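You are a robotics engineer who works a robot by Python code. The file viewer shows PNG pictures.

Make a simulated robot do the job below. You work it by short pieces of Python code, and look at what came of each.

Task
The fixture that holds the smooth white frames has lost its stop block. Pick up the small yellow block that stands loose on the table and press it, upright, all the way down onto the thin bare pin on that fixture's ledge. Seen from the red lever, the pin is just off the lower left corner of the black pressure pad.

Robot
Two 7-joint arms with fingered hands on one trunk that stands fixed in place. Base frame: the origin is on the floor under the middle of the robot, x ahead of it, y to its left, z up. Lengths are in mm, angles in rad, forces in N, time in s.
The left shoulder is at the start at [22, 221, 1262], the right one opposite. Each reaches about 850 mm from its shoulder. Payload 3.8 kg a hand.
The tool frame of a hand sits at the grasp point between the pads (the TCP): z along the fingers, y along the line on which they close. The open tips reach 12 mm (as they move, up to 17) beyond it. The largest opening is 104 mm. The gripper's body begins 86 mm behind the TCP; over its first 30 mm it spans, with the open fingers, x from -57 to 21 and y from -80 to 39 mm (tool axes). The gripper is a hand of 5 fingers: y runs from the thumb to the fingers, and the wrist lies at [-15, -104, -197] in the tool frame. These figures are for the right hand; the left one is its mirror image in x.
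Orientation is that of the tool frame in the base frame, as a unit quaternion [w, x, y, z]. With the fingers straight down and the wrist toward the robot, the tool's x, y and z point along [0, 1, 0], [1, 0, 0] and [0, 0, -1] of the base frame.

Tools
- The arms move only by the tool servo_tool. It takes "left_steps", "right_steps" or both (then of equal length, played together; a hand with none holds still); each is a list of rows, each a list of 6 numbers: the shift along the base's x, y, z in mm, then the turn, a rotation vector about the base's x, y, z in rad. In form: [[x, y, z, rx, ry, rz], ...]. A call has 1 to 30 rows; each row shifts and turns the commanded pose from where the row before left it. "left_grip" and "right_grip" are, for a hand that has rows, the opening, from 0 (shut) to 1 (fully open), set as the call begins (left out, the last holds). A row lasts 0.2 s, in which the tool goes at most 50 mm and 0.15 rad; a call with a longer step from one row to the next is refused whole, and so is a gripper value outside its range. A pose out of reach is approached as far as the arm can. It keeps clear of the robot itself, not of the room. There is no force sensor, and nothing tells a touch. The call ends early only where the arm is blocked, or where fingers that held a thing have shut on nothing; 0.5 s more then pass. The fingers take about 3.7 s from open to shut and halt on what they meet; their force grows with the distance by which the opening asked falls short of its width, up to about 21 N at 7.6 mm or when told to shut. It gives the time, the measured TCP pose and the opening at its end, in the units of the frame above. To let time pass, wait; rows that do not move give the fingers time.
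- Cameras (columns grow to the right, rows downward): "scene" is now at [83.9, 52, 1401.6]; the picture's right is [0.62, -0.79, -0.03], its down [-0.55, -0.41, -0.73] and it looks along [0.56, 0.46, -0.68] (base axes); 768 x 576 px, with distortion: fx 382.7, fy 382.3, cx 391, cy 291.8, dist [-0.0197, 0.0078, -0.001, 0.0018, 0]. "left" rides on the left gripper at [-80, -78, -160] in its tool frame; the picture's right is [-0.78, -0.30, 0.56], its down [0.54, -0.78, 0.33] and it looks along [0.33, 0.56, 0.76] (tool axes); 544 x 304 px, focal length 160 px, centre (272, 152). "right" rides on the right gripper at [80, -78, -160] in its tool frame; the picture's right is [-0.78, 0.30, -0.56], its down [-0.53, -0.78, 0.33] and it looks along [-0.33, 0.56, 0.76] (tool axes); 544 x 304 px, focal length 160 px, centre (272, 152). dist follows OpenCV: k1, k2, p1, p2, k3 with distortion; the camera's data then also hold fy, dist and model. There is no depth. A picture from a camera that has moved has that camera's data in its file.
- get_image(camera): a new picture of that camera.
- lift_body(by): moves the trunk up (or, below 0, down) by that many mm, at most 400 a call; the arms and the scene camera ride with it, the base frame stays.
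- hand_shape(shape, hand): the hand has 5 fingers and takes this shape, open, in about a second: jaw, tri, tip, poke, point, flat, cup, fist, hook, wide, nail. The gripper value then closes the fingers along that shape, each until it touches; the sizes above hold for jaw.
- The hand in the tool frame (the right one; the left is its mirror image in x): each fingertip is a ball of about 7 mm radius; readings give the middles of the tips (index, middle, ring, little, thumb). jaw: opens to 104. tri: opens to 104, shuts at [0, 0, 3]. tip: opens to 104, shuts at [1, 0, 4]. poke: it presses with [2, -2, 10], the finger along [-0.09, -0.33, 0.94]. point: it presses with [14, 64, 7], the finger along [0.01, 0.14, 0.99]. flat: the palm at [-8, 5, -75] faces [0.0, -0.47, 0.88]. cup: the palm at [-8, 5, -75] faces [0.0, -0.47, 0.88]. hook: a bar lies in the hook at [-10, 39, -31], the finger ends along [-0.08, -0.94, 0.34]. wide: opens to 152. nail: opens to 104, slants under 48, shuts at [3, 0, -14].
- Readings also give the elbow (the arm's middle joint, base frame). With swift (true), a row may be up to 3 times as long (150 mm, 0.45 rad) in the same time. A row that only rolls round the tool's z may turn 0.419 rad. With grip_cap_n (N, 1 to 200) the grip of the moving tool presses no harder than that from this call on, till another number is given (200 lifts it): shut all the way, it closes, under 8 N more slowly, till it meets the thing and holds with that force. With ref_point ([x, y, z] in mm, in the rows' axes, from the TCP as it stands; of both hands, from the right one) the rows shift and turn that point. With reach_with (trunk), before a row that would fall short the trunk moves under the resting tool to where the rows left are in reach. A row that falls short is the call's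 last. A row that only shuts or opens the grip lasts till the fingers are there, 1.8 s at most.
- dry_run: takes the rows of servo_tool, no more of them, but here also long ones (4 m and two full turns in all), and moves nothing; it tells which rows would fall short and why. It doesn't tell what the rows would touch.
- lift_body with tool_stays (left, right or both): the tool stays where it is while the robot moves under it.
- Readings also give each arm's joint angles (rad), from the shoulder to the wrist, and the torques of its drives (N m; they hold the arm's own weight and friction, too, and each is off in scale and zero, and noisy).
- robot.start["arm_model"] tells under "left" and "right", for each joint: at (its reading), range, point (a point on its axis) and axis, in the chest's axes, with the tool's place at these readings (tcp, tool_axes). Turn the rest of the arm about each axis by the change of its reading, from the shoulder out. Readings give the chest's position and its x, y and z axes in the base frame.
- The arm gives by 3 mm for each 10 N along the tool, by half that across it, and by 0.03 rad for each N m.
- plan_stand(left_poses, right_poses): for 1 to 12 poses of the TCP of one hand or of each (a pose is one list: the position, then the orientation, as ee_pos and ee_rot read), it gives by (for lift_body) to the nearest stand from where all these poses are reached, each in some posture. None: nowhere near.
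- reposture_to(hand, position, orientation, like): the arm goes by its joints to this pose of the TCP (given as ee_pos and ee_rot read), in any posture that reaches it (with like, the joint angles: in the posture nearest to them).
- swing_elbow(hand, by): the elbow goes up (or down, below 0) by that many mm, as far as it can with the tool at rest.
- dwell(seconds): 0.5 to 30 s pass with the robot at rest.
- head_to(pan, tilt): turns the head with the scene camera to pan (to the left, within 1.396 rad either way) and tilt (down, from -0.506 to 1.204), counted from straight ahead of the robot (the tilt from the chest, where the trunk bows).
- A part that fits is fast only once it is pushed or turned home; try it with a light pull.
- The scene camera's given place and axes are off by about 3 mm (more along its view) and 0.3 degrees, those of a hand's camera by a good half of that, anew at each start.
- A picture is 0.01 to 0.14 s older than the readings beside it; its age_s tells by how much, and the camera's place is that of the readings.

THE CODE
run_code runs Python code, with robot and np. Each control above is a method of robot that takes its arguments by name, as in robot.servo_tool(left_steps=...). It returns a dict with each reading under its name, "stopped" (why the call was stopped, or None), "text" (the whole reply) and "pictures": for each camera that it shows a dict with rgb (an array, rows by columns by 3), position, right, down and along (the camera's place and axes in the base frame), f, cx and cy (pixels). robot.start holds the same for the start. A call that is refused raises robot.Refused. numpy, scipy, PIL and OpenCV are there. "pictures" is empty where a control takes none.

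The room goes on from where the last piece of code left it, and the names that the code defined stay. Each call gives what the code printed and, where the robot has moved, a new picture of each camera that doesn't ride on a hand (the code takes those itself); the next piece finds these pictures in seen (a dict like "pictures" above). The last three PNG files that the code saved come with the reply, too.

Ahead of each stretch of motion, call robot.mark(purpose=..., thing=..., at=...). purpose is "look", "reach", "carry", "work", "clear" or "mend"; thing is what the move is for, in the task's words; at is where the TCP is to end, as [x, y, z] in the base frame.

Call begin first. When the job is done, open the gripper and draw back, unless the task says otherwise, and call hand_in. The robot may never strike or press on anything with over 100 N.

Request:
begin()

```text
The code runs in /workdir/runs/start0.
time_s: 0.0
left_ee_pos: [345.4, 407.4, 1157.3]
left_ee_rot: [0.0, 0.707, 0.707, 0.0]
left_grip_width: 103.6
left_shape: jaw
left_fingertips: [[-6.3, 58.1, 2.8], [10.9, 59.2, 4.9], [28.2, 60.8, 0.2], [42.6, 57.7, -19.2], [-0.9, -58.7, 2.2]]
left_joint angles: [-0.433, 1.105, 1.028, 2.29, 1.335, -1.6, 0.304]
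left_joint torques: [3.25, 8.61, 5.61, 0.6, -0.22, 0.77, 0.07]
left_elbow: [-15.5, 493.7, 1159.4]
right_ee_pos: [587.4, 21.5, 1200.7]
right_ee_rot: [0.0, 0.707, 0.708, -0.001]
right_grip_width: 103.6
right_shape: jaw
right_fingertips: [[6.0, 58.4, 2.5], [-11.3, 59.1, 3.5], [-27.8, 58.9, -0.5], [-43.3, 57.4, -19.4], [-0.1, -59.6, 2.0]]
right_joint angles: [1.677, 0.206, -1.251, 1.285, -2.162, 1.567, -2.157]
right_joint torques: [16.9, 1.34, 8.06, -0.35, -0.5, -0.35, -0.01]
right_elbow: [312.1, -253.0, 1293.5]
trunk travel left (down, up): [-334.0, 122.0]
chest position: [-18.6, -0.1, 1263.3]
chest axes: [[0.9992, 0.0004, -0.0409], [-0.0004, 1.0, -0.0001], [0.0409, 0.0001, 0.9992]]
head pan, tilt: [0.665, 0.723]
at 0 s; pictures: scene
```

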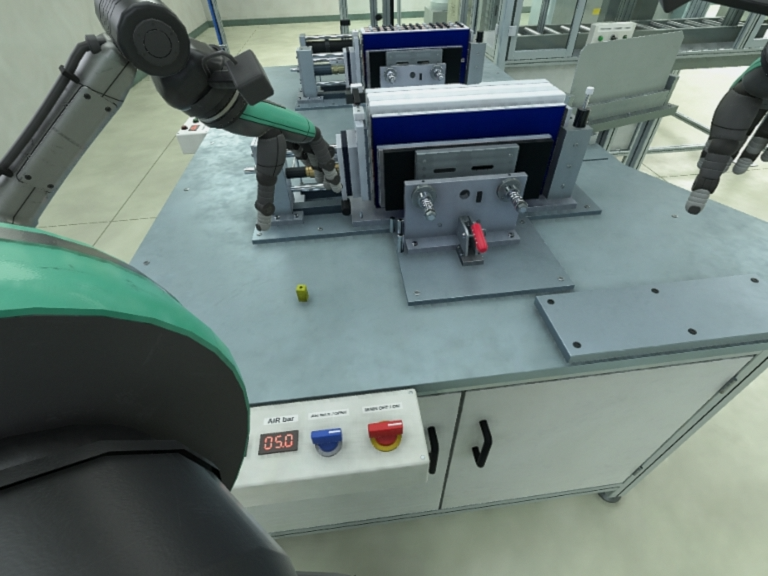

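```python
from PIL import Image
import cv2
print(robot.start.keys())
print(robot.start['arm_model'])
P={}
for c in ['scene','left','right']:
    r=robot.get_image(camera=c)
    p=r['pictures'][c]; P[c]=p
    print(c,{k:v for k,v in p.items() if k!='rgb'})
def crop(p,box,s,name):
    im=Image.fromarray(p['rgb'] if isinstance(p,dict) else p).crop(box); im=im.resize((im.width*s,im.height*s),Image.BICUBIC); im.save(name)
crop(P['scene'],(270,120,480,320),5,'a.png')
crop(P['left'],(0,0,544,304),2,'b.png')
crop(P['right'],(0,0,544,304),2,'c.png')
```

```text
dict_keys(['stopped', 'text', 'time_s', 'left_ee_pos', 'left_ee_rot', 'left_grip_width', 'left_shape', 'left_fingertips', 'left_joint angles', 'left_joint torques', 'left_elbow', 'right_ee_pos', 'right_ee_rot', 'right_grip_width', 'right_shape', 'right_fingertips', 'right_joint angles', 'right_joint torques', 'right_elbow', 'trunk travel left (down, up)', 'chest position', 'chest axes', 'head pan, tilt', 'pictures', 'arm_model'])
{'left': {'at': [-0.43249, 1.10532, 1.0273, 2.29057, 1.335, -1.60099, 0.30456], 'range': [[-1.15192, 2.96706], [-0.40143, 2.56563], [-2.56563, 2.56563], [0.03491, 2.51327], [-2.86234, 2.86234], [-2.00713, 2.00713], [-3.00197, 3.00197]], 'point': [[39.8, 151.9, 0.3], [39.8, 220.9, 0.3], [23.3, 299.2, -35.4], [8.2, 493.3, -104.6], [94.8, 489.1, -38.4], [254.9, 422.2, 101.7], [289.8, 422.1, 59.1]], 'axis': [[0.0, -1.0, -0.0001], [0.908, 0.0001, -0.4189], [0.188, -0.8937, 0.4074], [0.5836, -0.232, -0.7782], [-0.718, 0.3003, -0.628], [-0.2325, -0.9538, -0.1902], [-0.6341, 0.0003, 0.7733]], 'slides': [False, False, False, False, False, False, False], 'tcp': [367.4, 407.1, -91.1], 'tool_axes': [[0.0007, 1.0, 0.0001], [0.9992, -0.0007, 0.041], [0.041, 0.0001, -0.9992]]}, 'right': {'at': [1.67726, 0.20665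, -1.25192, 1.28369, -2.16246, 1.56783, -2.15705], 'range': [[-1.15192, 2.96706], [-0.40143, 2.56563], [-2.56563, 2.56563], [0.03491, 2.51327], [-2.86234, 2.86234], [-2.00713, 2.00713], [-3.00197, 3.00197]], 'point': [[39.8, -152.2, 0.2], [39.8, -221.3, 0.2], [125.0, -239.2, 9.3], [328.7, -253.7, 40.5], [400.0, -179.8, 77.2], [495.8, 6.0, 154.9], [530.6, 6.0, 112.3]], 'axis': [[0.0, -1.0, -0.0001], [0.1064, 0.0001, -0.9943], [0.9732, -0.2052, 0.1041], [-0.165, -0.3069, 0.9373], [0.4293, 0.8332, 0.3484], [-0.645, 0.5529, -0.5276], [0.6335, 0.0006, -0.7738]], 'slides': [False, False, False, False, False, False, False], 'tcp': [608.1, 21.1, -38.0], 'tool_axes': [[-0.0008, 1.0, 0.0002], [0.9992, 0.0008, 0.0402], [0.0402, 0.0002, -0.9992]]}}
scene {'position': array([  83.9,   52. , 1401.6]), 'right': array([ 0.6163, -0.7871, -0.0251]), 'down': array([-0.5507, -0.408 , -0.7282]), 'along': array([ 0.5629,  0.4627, -0.6849]), 'f': 382.7, 'cx': 391.0, 'cy': 291.8, 'fy': 382.3, 'dist': array([-0.0197,  0.0078, -0.001 ,  0.0018,  0.    ]), 'model': 'radial', 'age_s': 0.099}
left {'position': array([ 267.2,  328.7, 1316.7]), 'right': array([-0.2954, -0.7761, -0.5571]), 'down': array([-0.7773,  0.5343, -0.3322]), 'along': array([ 0.5555,  0.3349, -0.761 ]), 'f': 160.2, 'cx': 272.0, 'cy': 152.0, 'age_s': 0.114}
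right {'position': array([ 509.8,  103.7, 1359.3]), 'right': array([ 0.2963, -0.7758,  0.5571]), 'down': array([-0.7765, -0.5353, -0.3325]), 'along': array([ 0.5561, -0.3341, -0.761 ]), 'f': 160.2, 'cx': 272.0, 'cy': 152.0, 'age_s': 0.101}
at 0 s; pictures: a.png, b.png, c.png
```

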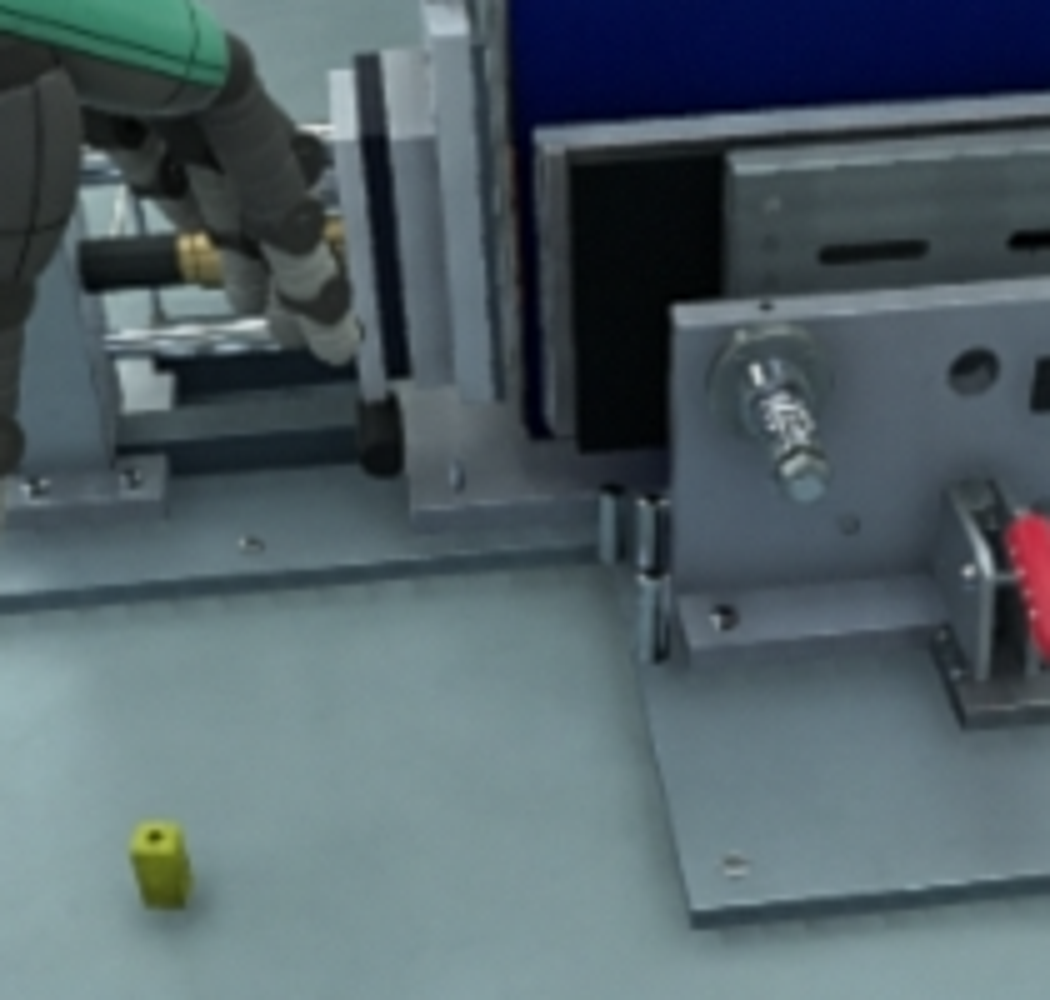

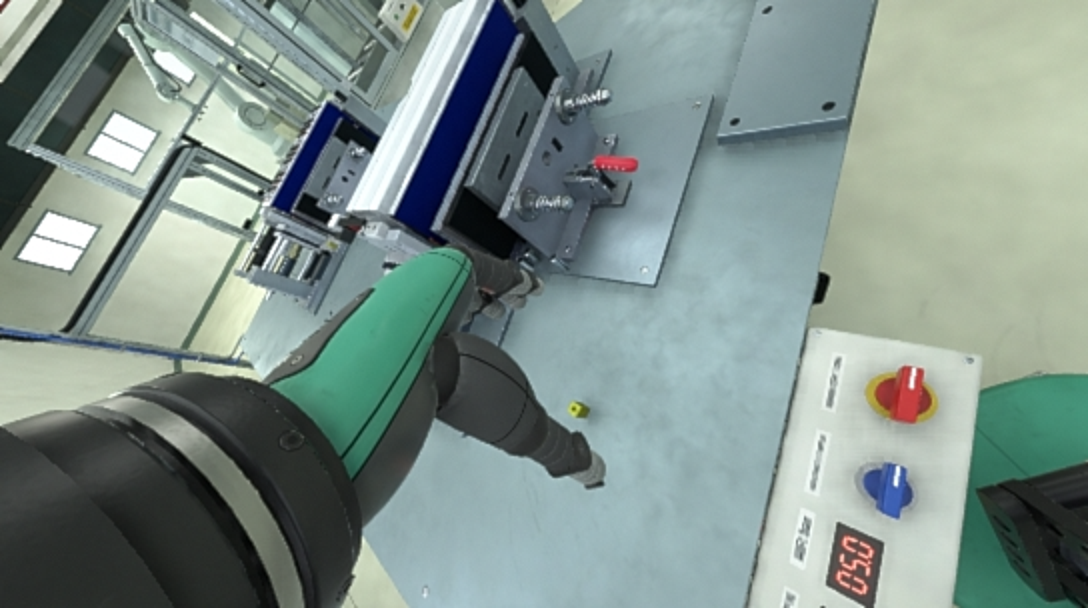

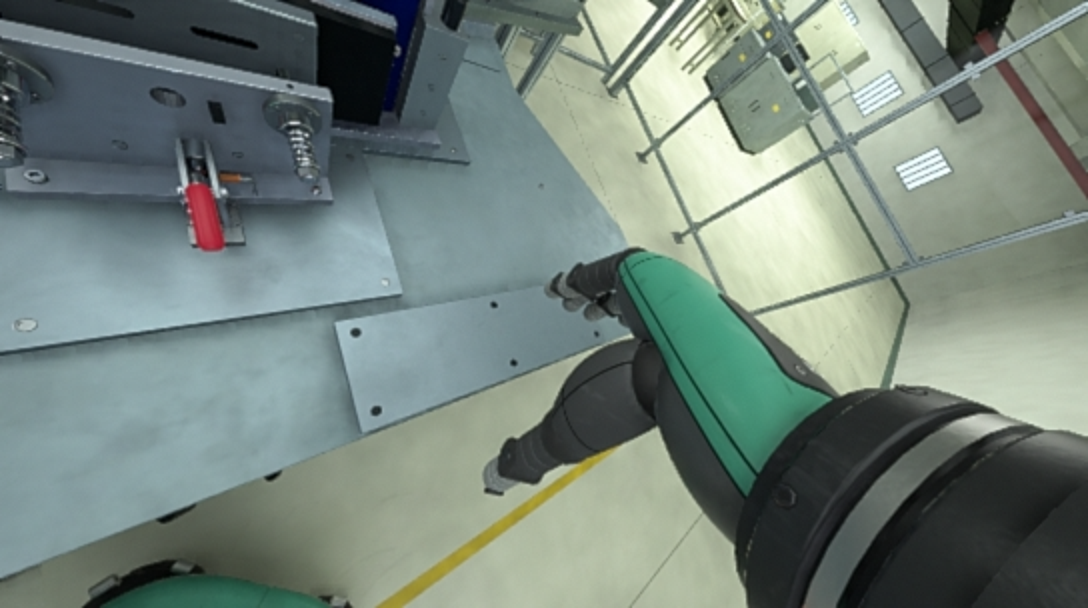

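```python
from scipy.spatial.transform import Rotation as Rot
def grab(c,n=6):
    ims=[]
    for i in range(n):
        p=robot.get_image(camera=c)['pictures'][c]; ims.append(p['rgb'].astype(float))
    p=dict(p); p['f32']=np.mean(ims,0); p['rgb']=np.clip(p['f32']+.5,0,255).astype(np.uint8); p['sd']=np.std(ims,0).mean()
    return p
def ray(p,u,v):
    fy=p.get('fy',p['f'])
    if 'dist' in p:
        K=np.array([[p['f'],0,p['cx']],[0,fy,p['cy']],[0,0,1]])
        x,y=cv2.undistortPoints(np.array([[[u,v]]],float),K,np.array(p['dist']))[0,0]
    else: x,y=(u-p['cx'])/p['f'],(v-p['cy'])/fy
    d=x*p['right']+y*p['down']+p['along']; return np.array(p['position'],float),d/np.linalg.norm(d)
def proj(p,X):
    d=np.atleast_2d(np.array(X,float))-p['position']
    c=np.stack([d@p['right'],d@p['down'],d@p['along']],1)
    K=np.array([[p['f'],0,p['cx']],[0,p.get('fy',p['f']),p['cy']],[0,0,1]])
    return cv2.projectPoints(c,np.zeros(3),np.zeros(3),K,np.array(p.get('dist',np.zeros(5))))[0][:,0].squeeze()
def onz(p,u,v,z):
    o,d=ray(p,u,v); return o+d*(z-o[2])/d[2]
def tri(obs):
    A=np.zeros((3,3));b=np.zeros(3);R=[ray(*o) for o in obs]
    for o,d in R:
        M=np.eye(3)-np.outer(d,d);A+=M;b+=M@o
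    X=np.linalg.solve(A,b)
    return X,[round(float(np.linalg.norm(np.cross(X-o,d))),2) for o,d in R]
from PIL import ImageDraw
def zoom(p,cu,cv_,hw,s,name=None,pts=None,gam=1.0,hh=None):
    hh=hh or hw
    x0,y0=int(cu-hw),int(cv_-hh)
    a=p['rgb']
    if gam!=1: a=(255*(a/255.)**gam).astype(np.uint8)
    im=Image.fromarray(a).crop((x0,y0,x0+2*hw,y0+2*hh)).resize((2*hw*s,2*hh*s),Image.BICUBIC)
    d=ImageDraw.Draw(im)
    st=5 if hw<=30 else (10 if hw<=70 else 20)
    for u in range(x0,x0+2*hw):
        if u%st==0: X=(u-x0+.5)*s; d.line([X,0,X,8],fill='red'); d.text((X+2,8),str(u),fill='red')
    for v in range(y0,y0+2*hh):
        if v%st==0: Y=(v-y0+.5)*s; d.line([0,Y,8,Y],fill='red'); d.text((10,Y-5),str(v),fill='red')
    if pts is not None:
        for u,v in np.atleast_2d(pts):
            X=(u-x0+.5)*s;Y=(v-y0+.5)*s; d.ellipse([X-2,Y-2,X+2,Y+2],outline='magenta')
    if name: im.save(name)
    return im
def side(ims,name):
    W=sum(i.width for i in ims);H=max(i.height for i in ims);o=Image.new('RGB',(W,H));x=0
    for i in ims:o.paste(i,(x,0));x+=i.width
    o.save(name)
S0=grab('scene');L0=grab('left');R0=grab('right')
print(S0['sd'],L0['sd'])
side([zoom(S0,302,293,15,20),zoom(L0,289,205,15,20)],'a.png')
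side([zoom(S0,362,215,20,16),zoom(L0,250,145,40,8)],'b.png')
zoom(S0,420,170,200,3,'c.png',hh=150)
```

```text
0.6632013277771475 3.780349906910355
at 0 s; pictures: a.png, b.png, c.png
```

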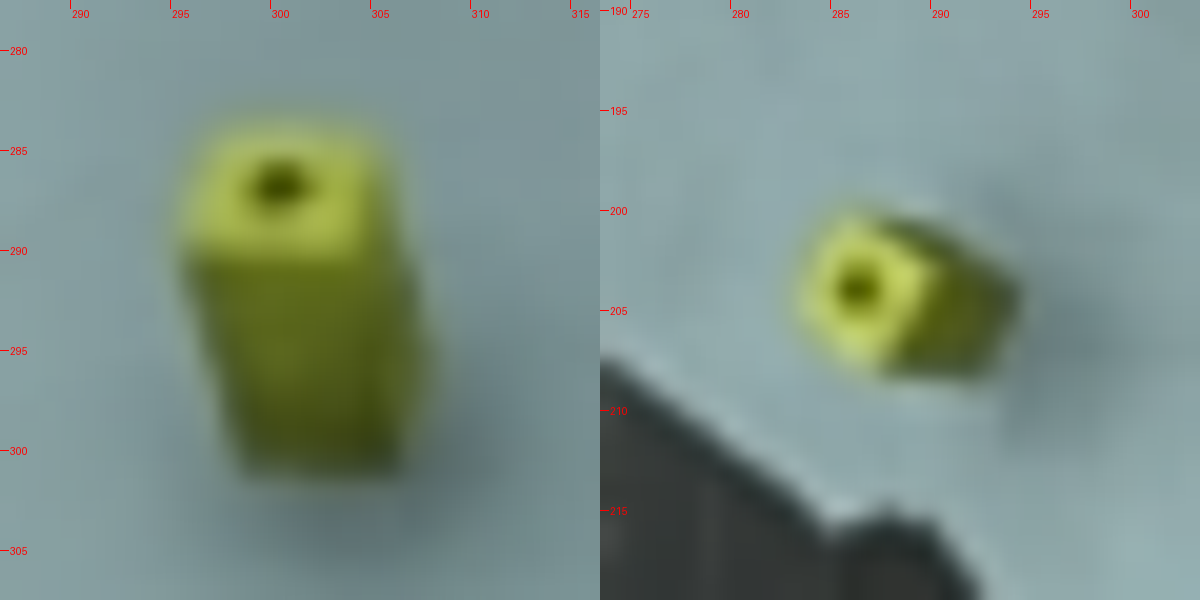

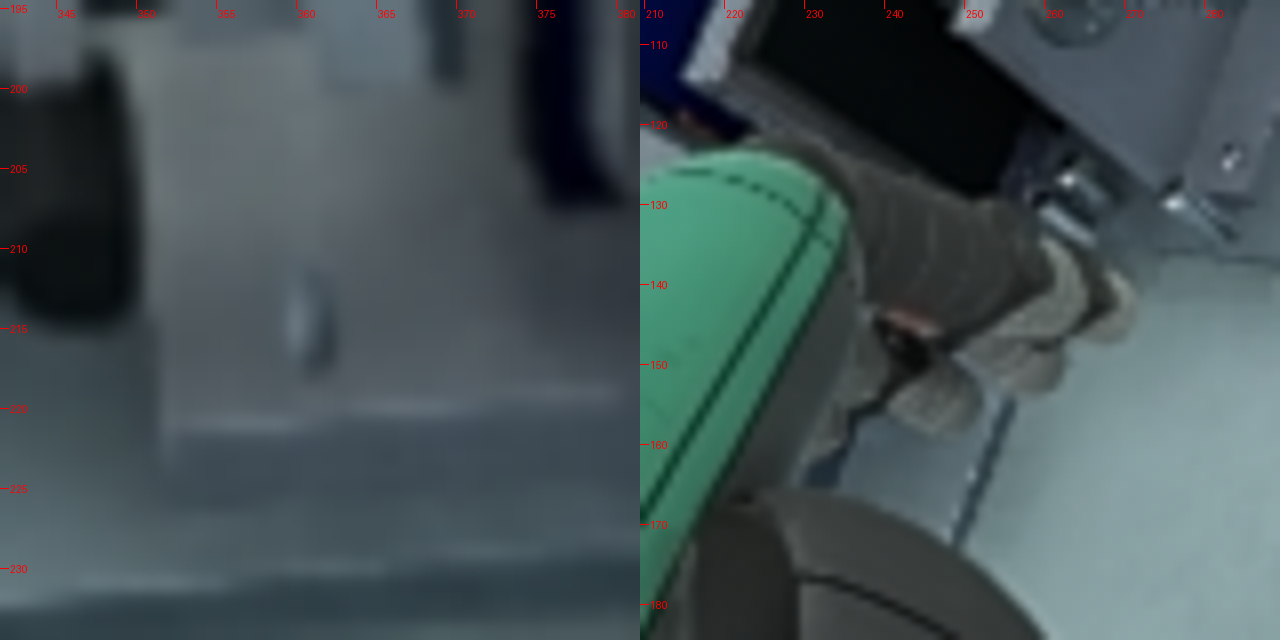

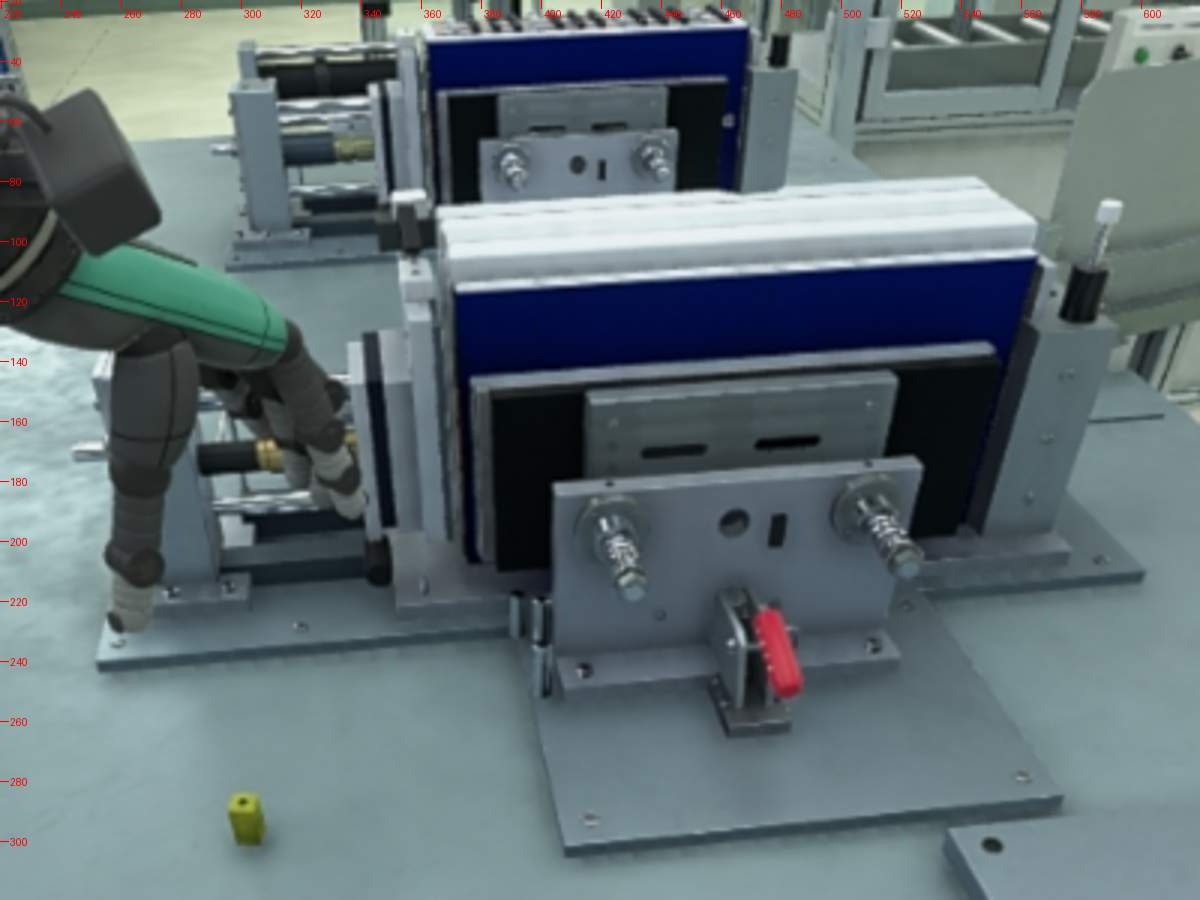

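```python
np.set_printoptions(precision=2,suppress=True)
print('hole',tri([(S0,300.5,286.9),(L0,286.3,203.9)]))
side([zoom(S0,415,295,20,10),zoom(L0,323,136,20,10),zoom(R0,20,165,20,10)],'a.png')
side([zoom(S0,562,280,20,10),zoom(L0,349,52,20,10),zoom(R0,193,141,20,10)],'b.png')
side([zoom(S0,560,320,40,5),zoom(L0,390,56,40,5),zoom(R0,183,185,40,5)],'c.png')
```

```text
hole (array([384.2 , 514.76, 927.83]), [0.51, 0.51])
at 0 s; pictures: a.png, b.png, c.png
```

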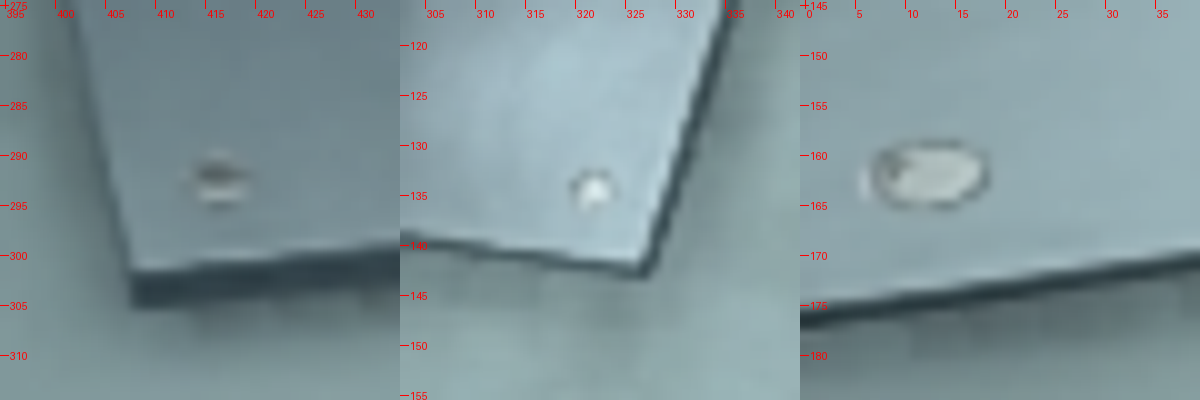

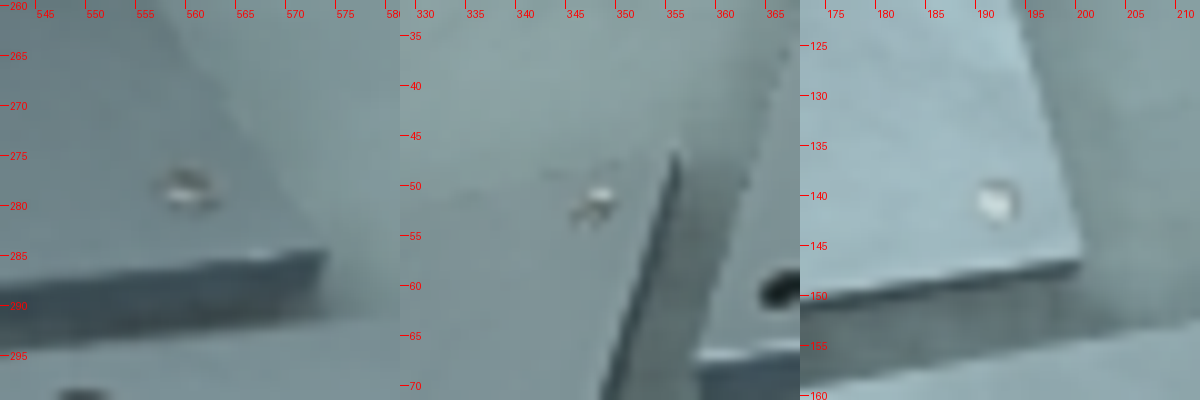

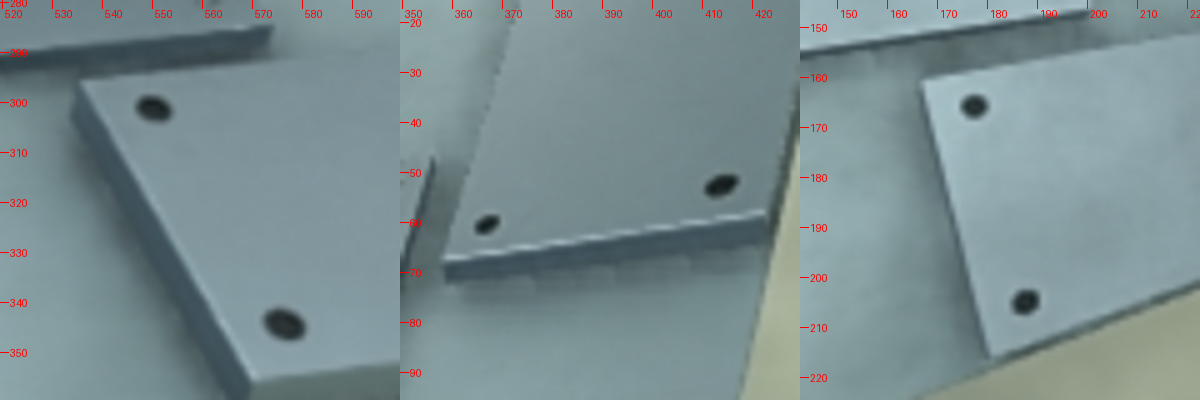

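```python
F={'s1':[(S0,416.3,292.7),(L0,321.7,134.4),(R0,12.3,161.8)],
's2':[(S0,560,278.4),(L0,348,51.8),(R0,192.2,140.7)],
'h1':[(S0,550.2,301.2),(L0,366.9,60.3),(R0,177.3,165.7)],
'h2':[(S0,576.4,344.2),(L0,413.8,52.5),(R0,187.6,204.8)],
'c1':[(S0,407.3,301.6),(L0,326.6,141.8)],
'c2':[(S0,574.2,284.5),(L0,355.8,46.3),(R0,200.6,146.2)]}
for k,v in F.items(): print(k,tri(v), tri(v[:2])[0], tri(v[1:])[0] if len(v)>2 else '')
for z in (895,900,905,910):
    print(z,onz(S0,407.8,305.3,z),onz(S0,298.7,301.5,z),onz(S0,306.6,301.5,z),onz(L0,292.7,208.4,z),onz(L0,294.7,203.9,z))
for z in (925,928):
    print(z,[onz(S0,u,v,z) for u,v in [(295.3,290.2),(304.3,290.4),(305.5,283.8),(297,284)]])
for z in (905,910,920,925,930,935): print(z,'pinbase',onz(S0,361.2,217.5,z),'ledge',onz(S0,351.6,221.6,z),onz(S0,352,227,z),'base',onz(S0,252,240,z),onz(S0,380,229,z))
```

```text
s1 (array([517.43, 344.97, 906.51]), [1.67, 0.72, 1.61]) [515.81 345.07 909.15] [517.93 344.28 905.9 ]
s2 (array([715.93, 145.46, 907.63]), [2.35, 1.6, 1.66]) [713.6  146.59 909.63] [716.42 144.54 908.39]
h1 (array([635.1 , 136.27, 914.24]), [1.14, 0.68, 1.26]) [634.33 137.06 915.13] [635.58 135.64 913.93]
h2 (array([564.99,  65.95, 914.28]), [1.05, 0.5, 1.17]) [564.5   66.77 914.88] [565.4   65.25 913.84]
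c1 (array([487.75, 345.07, 908.16]), [1.01, 1.01]) [487.75 345.07 908.16] 
c2 (array([716.56, 119.15, 905.05]), [0.93, 1.62, 1.49]) [717.88 119.67 904.38] [716.56 118.91 905.72]
895 [489.98 346.5  895.  ] [374.36 518.81 895.  ] [383.44 506.61 895.  ] [375.37 516.36 895.  ] [383.72 505.84 895.  ]
900 [485.98 343.6  900.  ] [371.5 514.2 900. ] [380.49 502.12 900.  ] [374.09 514.13 900.  ] [382.34 503.74 900.  ]
905 [481.97 340.69 905.  ] [368.63 509.59 905.  ] [377.53 497.64 905.  ] [372.81 511.91 905.  ] [380.96 501.64 905.  ]
910 [477.96 337.78 910.  ] [365.76 504.99 910.  ] [374.58 493.15 910.  ] [371.52 509.68 910.  ] [379.58 499.54 910.  ]
925 [array([373.6 , 518.81, 925.  ]), array([383.26, 504.87, 925.  ]), array([397.13, 516.69, 925.  ]), array([387.12, 529.28, 925.  ])]
928 [array([371.78, 515.87, 928.  ]), array([381.37, 502.02, 928.  ]), array([395.16, 513.77, 928.  ]), array([385.21, 526.28, 928.  ])]
905 pinbase [654.41 605.56 905.  ] ledge [627.6  612.27 905.  ] [611.21 596.04 905.  ] base [439.34 745.36 905.  ] [643.03 537.92 905.  ]
910 pinbase [648.66 599.98 910.  ] ledge [622.12 606.62 910.  ] [605.9  590.56 910.  ] base [435.76 738.37 910.  ] [637.4  533.03 910.  ]
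920 pinbase [637.17 588.84 920.  ] ledge [611.17 595.34 920.  ] [595.28 579.61 920.  ] base [428.6  724.41 920.  ] [626.14 523.25 920.  ]
925 pinbase [631.43 583.26 925.  ] ledge [605.7 589.7 925. ] [589.97 574.13 925.  ] base [425.02 717.43 925.  ] [620.51 518.35 925.  ]
930 pinbase [625.69 577.69 930.  ] ledge [600.22 584.06 930.  ] [584.66 568.65 930.  ] base [421.44 710.45 930.  ] [614.88 513.46 930.  ]
935 pinbase [619.94 572.12 935.  ] ledge [594.75 578.42 935.  ] [579.35 563.17 935.  ] base [417.87 703.47 935.  ] [609.25 508.57 935.  ]
at 0 s; pictures: none, as the robot has not moved
```

```python
U=np.array([1,-1,0])/2**.5; W=np.array([1,1,0])/2**.5; Z=np.array([0,0,1.])
def fx(X): return np.array([X@U,X@W,X[2]])
def xf(a,b,z): return a*U+b*W+z*Z
zoom(S0,365,155,60,7,'a.png',hh=80,gam=0.7)
zoom(L0,215,120,60,9,'b.png',hh=50,gam=0.7)
zoom(S0,345,70,60,9,'c.png',hh=50,gam=0.7)
for n,(u,v) in dict(pin=(361.2,217.5),plateL=(361.5,200),plateR=(368,200),blue=(375.5,207.5),pad=(385.5,210.5),ledge=(351.6,221.6),knob=(346,214),o=(352,197)).items(): print(n,fx(onz(S0,u,v,922)))
```

```text
pin [ 34.13 863.72 922.  ]
plateL [ 39.94 943.42 922.  ]
plateR [ 55.85 940.73 922.  ]
blue [ 70.96 902.4  922.  ]
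pad [ 93.16 884.96 922.  ]
ledge [ 11.24 849.99 922.  ]
knob [ -0.37 884.75 922.  ]
o [ 17.31 962.2  922.  ]
at 0 s; pictures: a.png, b.png, c.png
```

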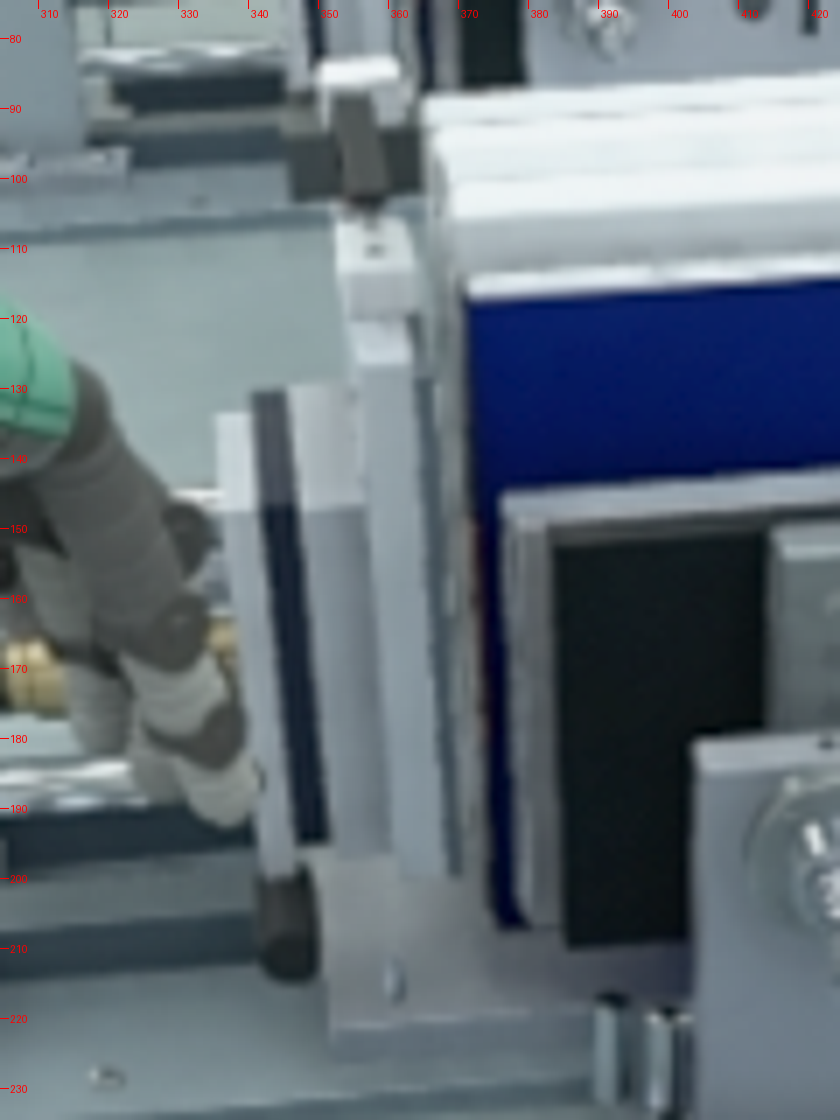

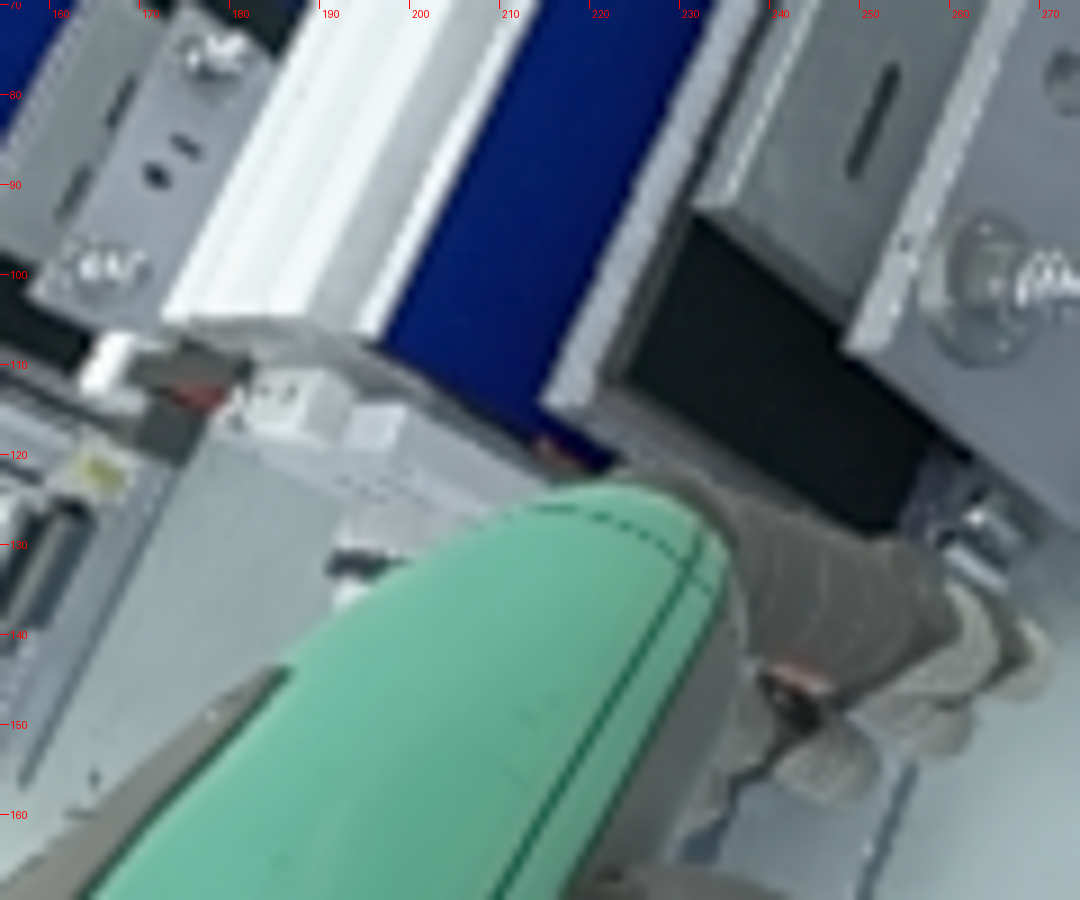

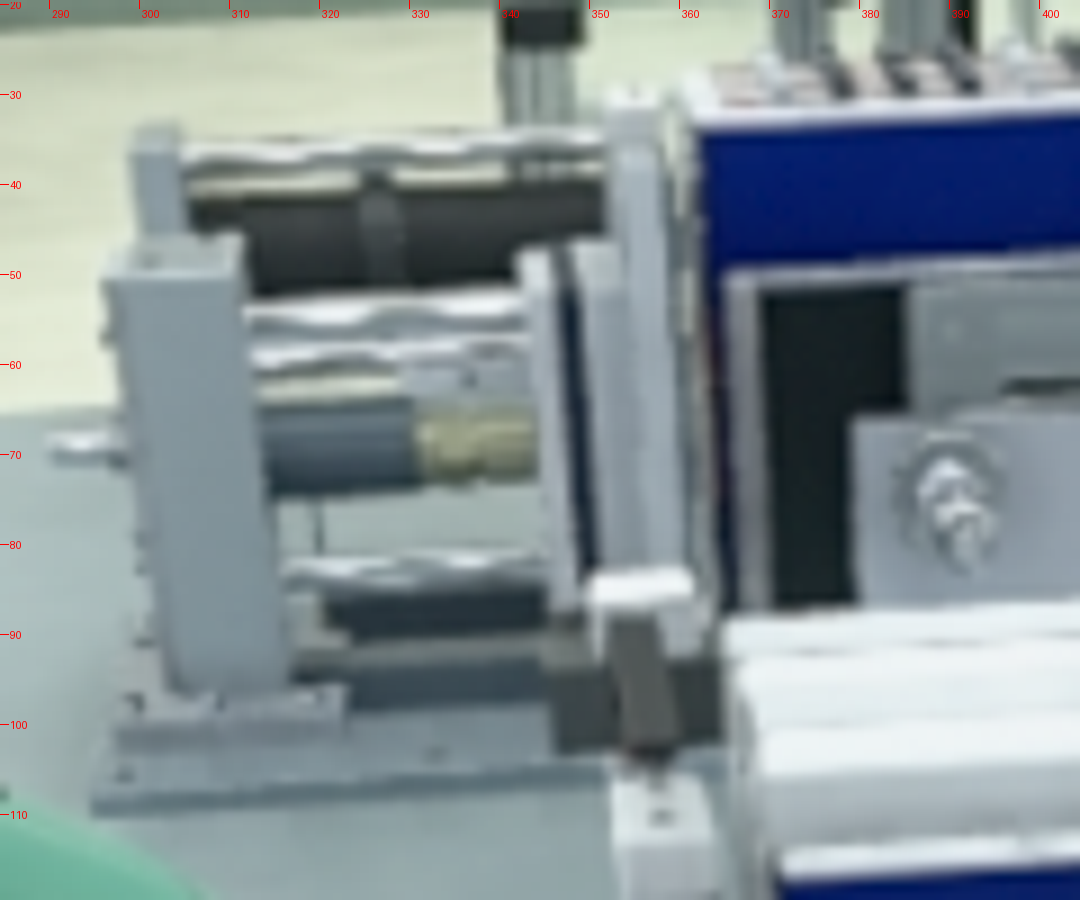

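```python
G={'blueTL':[(S0,371.5,117),(L0,197,107.7)],'padTL':[(S0,383.5,152.5),(L0,224.5,112)],'backTL':[(S0,376,145),(L0,214.5,114.3)],'plateTR':[(S0,363,126.5),(L0,199.5,114.7)],'plateTL':[(S0,355.5,126.5),(L0,197.5,119.5)],'frontTL':[(S0,403.7,181),(L0,248.5,108.5)],'darkTop':[(S0,340.5,130.5),(L0,191,133.3)]}
for k,v in G.items():
    X,e=tri(v);print(k,fx(X),e)
def q2R(q): return Rot.from_quat([q[1],q[2],q[3],q[0]])
def R2q(R): x=R.as_quat(); return [float(x[3]),float(x[0]),float(x[1]),float(x[2])]
Rd=Rot.from_matrix(np.array([[0,1,0],[1,0,0],[0,0,-1.]]).T)
def Ryaw(d): return Rot.from_euler('z',d,degrees=True)*Rd
for yaw in (45,30):
    print(robot.plan_stand(left_poses=[[384,515,922]+R2q(Ryaw(38)),[634,586,975]+R2q(Ryaw(yaw)),[634,586,935]+R2q(Ryaw(yaw))])['text'])
r=robot.dry_run(left_steps=[[39,108,-170,0,0,np.radians(38)],[0,0,-65,0,0,0],[0,0,60,0,0,0],[250,71,0,0,0,np.radians(7)],[0,0,-45,0,0,0]])
print(r)
```

```text
blueTL [  72.37  891.45 1132.69] [1.97, 1.97]
padTL [  87.95  830.32 1084.65] [1.77, 1.77]
backTL [  77.91  874.75 1084.27] [0.02, 0.02]
plateTR [  53.94  873.8  1123.75] [0.12, 0.12]
plateTL [  38.81  870.13 1125.46] [0.54, 0.54]
frontTL [ 122.15  785.32 1044.85] [0.43, 0.43]
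darkTop [   6.53  975.64 1081.17] [0.96, 0.96]
by: -200.0
by: -200.0
{'stopped': None, 'text': 'every row is in reach\nleft fingertips at the last pose, as now bent (base frame): [[680.0, 623.0, 934.0], [668.0, 636.0, 933.0], [657.0, 648.0, 937.0], [644.0, 657.0, 956.0], [593.0, 545.0, 935.0]]', 'every row is in reach': '', 'left fingertips at the last pose, as now bent (base frame)': [[680.0, 623.0, 934.0], [668.0, 636.0, 933.0], [657.0, 648.0, 937.0], [644.0, 657.0, 956.0], [593.0, 545.0, 935.0]], 'pictures': {}}
at 0 s; pictures: scene
```

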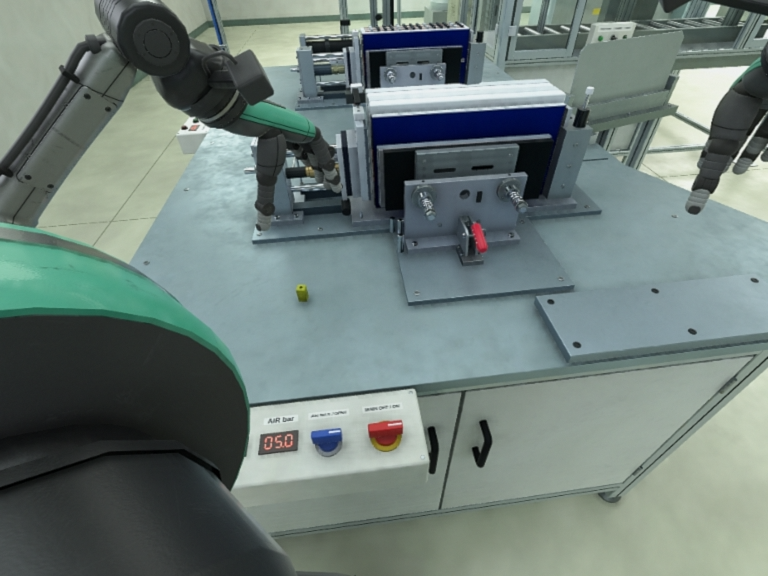

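```python
cur=dict(p=np.array(robot.start['left_ee_pos'],float),R=q2R(robot.start['left_ee_rot']))
last=robot.start
def rows_to(p,R=None,n=None,p0=None,R0_=None,v=35.,w=0.1):
    p0=cur['p'] if p0 is None else p0; Ra=cur['R'] if R0_ is None else R0_
    R=Ra if R is None else R
    d=np.array(p,float)-p0; rv=(R*Ra.inv()).as_rotvec()
    if n is None: n=int(max(2,np.ceil(1.3*max(np.linalg.norm(d)/v,np.linalg.norm(rv)/w))))
    t=np.linspace(0,1,n+1); s=0.4*t+0.6*(3*t**2-2*t**3)
    return [list(np.r_[d*k,rv*k]) for k in np.diff(s)]
def show(r):
    global last; last=r
    R=q2R(r['left_ee_rot'])
    print('stopped',r['stopped'],'t',r['time_s'],'pos',r['left_ee_pos'],'cmd',cur['p'],'roterr(deg)',np.degrees((R*cur['R'].inv()).as_rotvec()),'w',r['left_grip_width'])
    print(' tips',r['left_fingertips']);print(' q',r['left_joint angles'],'tau',r['left_joint torques'],'elbow',r['left_elbow'],'chest',r['chest position'])
def play(rows,**kw):
    rows=[[float(x) for x in r] for r in rows]
    r=robot.servo_tool(left_steps=rows,**kw)
    for x in rows:
        cur['p']=cur['p']+x[:3]; cur['R']=Rot.from_rotvec(x[3:])*cur['R']
    show(r); return r
robot.mark(purpose='reach',thing='small yellow block',at=[384,515,922])
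r=play(rows_to([382,511,1010],Ryaw(38)))
S1=grab('scene');L1=grab('left',12)
crop(L1,(0,0,544,304),2,'a.png')
print(proj(L1,[634,586,923]),proj(L1,[384,515,928]))
u,v=proj(L1,[634,586,960]);zoom(L1,u,v,70,7,'b.png',gam=.7)
```

```text
stopped None t 2.3 pos [382.0, 511.3, 1008.7] cmd [ 382.  511. 1010.] roterr(deg) [-0.1   0.05  0.05] w 103.6
 tips [[-6.3, 58.1, 2.8], [10.9, 59.2, 4.9], [28.2, 60.8, 0.2], [42.6, 57.7, -19.2], [-0.9, -58.7, 2.2]]
 q [-0.541, 1.047, 0.681, 2.094, 0.735, -1.361, 0.824] tau [3.2, 8.51, 7.15, 2.8, -0.63, 0.65, -0.02] elbow [-29.5, 483.4, 1141.0] chest [-18.6, 0.0, 1263.4]
[295.69  72.9 ] [300.46 189.67]
at 2 s; pictures: scene, a.png, b.png
```

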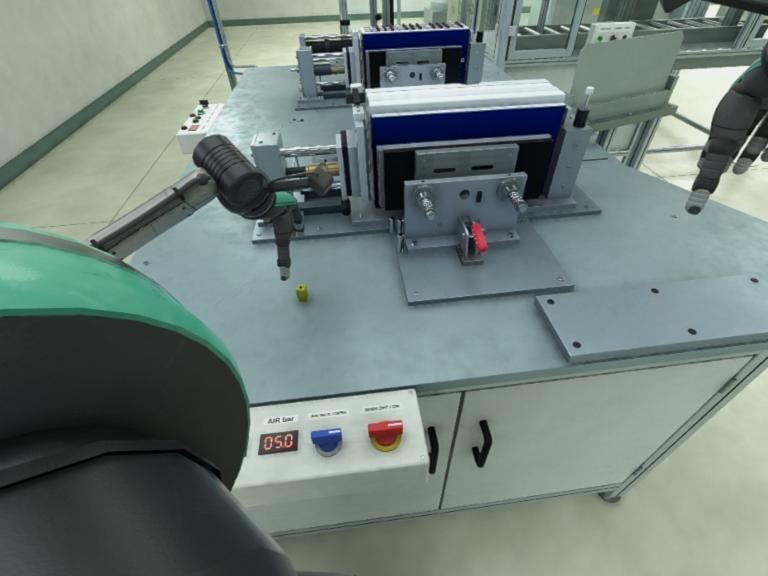

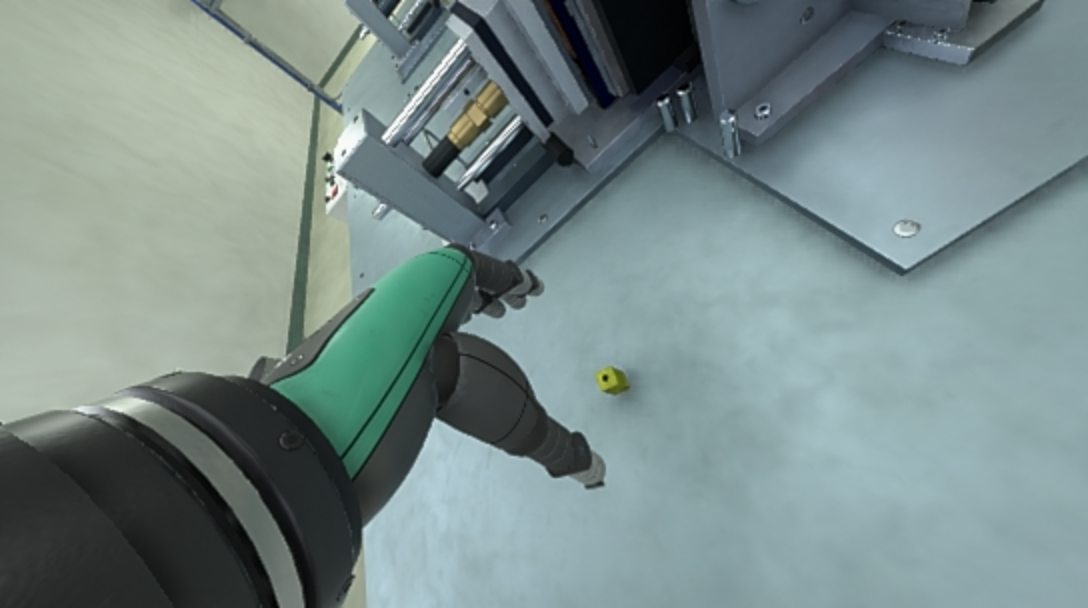

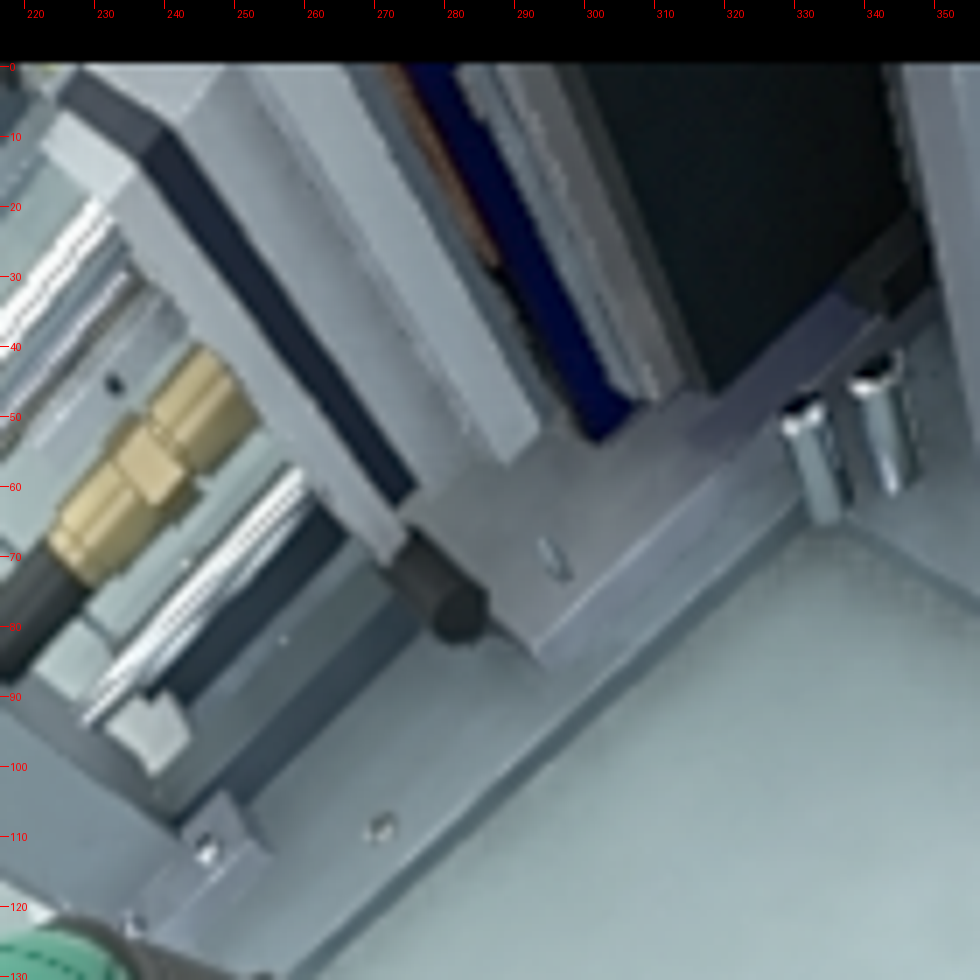

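```python
G={'darkTopFL':[(S1,341.7,147.2),(L1,235.7,13.3)],'darkTopFR':[(S1,346.7,146.8),(L1,241,8.3)],'plateTopFL':[(S1,336.7,147.5),(L1,231,18.5)],
'darkBot':[(S1,351.5,195),(L1,276,60)],'plateBL':[(S1,361.5,200),(L1,288.7,57)],'plateBR':[(S1,368.3,199.7),(L1,293.7,52)],'blueBL':[(S1,375.7,207.5),(L1,301.7,54)],'padBL':[(S1,385.5,210.3),(L1,319,46.5)],'ledge':[(S1,351.6,221.6),(L1,292.7,83.2)],'knob':[(S1,346.2,211.2),(L1,282.3,78.8)],'screw':[(S1,319.7,228.2),(L1,271,108.7)],'pinb':[(S1,361.2,217.5),(L1,297,72.7)]}
for k,v in G.items():
    X,e=tri(v);print(k,fx(X),e, fx(onz(*v[1],922)))
side([zoom(L1,306,190,15,20),zoom(L1,296,71,15,20)],'a.png')
side([zoom(L1,453,120,25,12),zoom(L1,370,60,25,12)],'b.png')
zoom(S1,330,190,80,6,'c.png',gam=.7)
```

```text
darkTopFL [   8.37  905.06 1071.74] [1.49, 1.49] [  55.21 1451.94  922.  ]
darkTopFR [  19.57  904.2  1071.26] [2.45, 2.45] [  83.58 1437.93  922.  ]
plateTopFL [  -2.64  907.68 1071.29] [0.98, 0.98] [  26.58 1458.29  922.  ]
darkBot [ 17.07 875.67 973.45] [1.4, 1.4] [ 26.11 959.55 922.  ]
plateBL [ 37.92 855.52 970.11] [1.52, 1.52] [ 50.91 927.54 922.  ]
plateBR [ 53.49 867.64 962.33] [1.7, 1.7] [ 66.67 927.19 922.  ]
blueBL [ 70.73 888.27 929.69] [0.59, 0.59] [ 73.23 898.35 922.  ]
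padBL [ 88.28 828.7  956.04] [0.58, 0.58] [105.16 873.1  922.  ]
ledge [ 12.03 828.16 935.99] [0.16, 0.16] [ 14.14 845.35 922.  ]
knob [  1.86 832.95 959.6 ] [1.05, 1.05] [  4.89 883.29 922.  ]
screw [-58.89 829.94 924.97] [1.44, 1.44] [-57.89 833.35 922.  ]
pinb [ 34.33 850.67 930.19] [0.07, 0.07] [ 36.27 861.25 922.  ]
at 2 s; pictures: a.png, b.png, c.png
```

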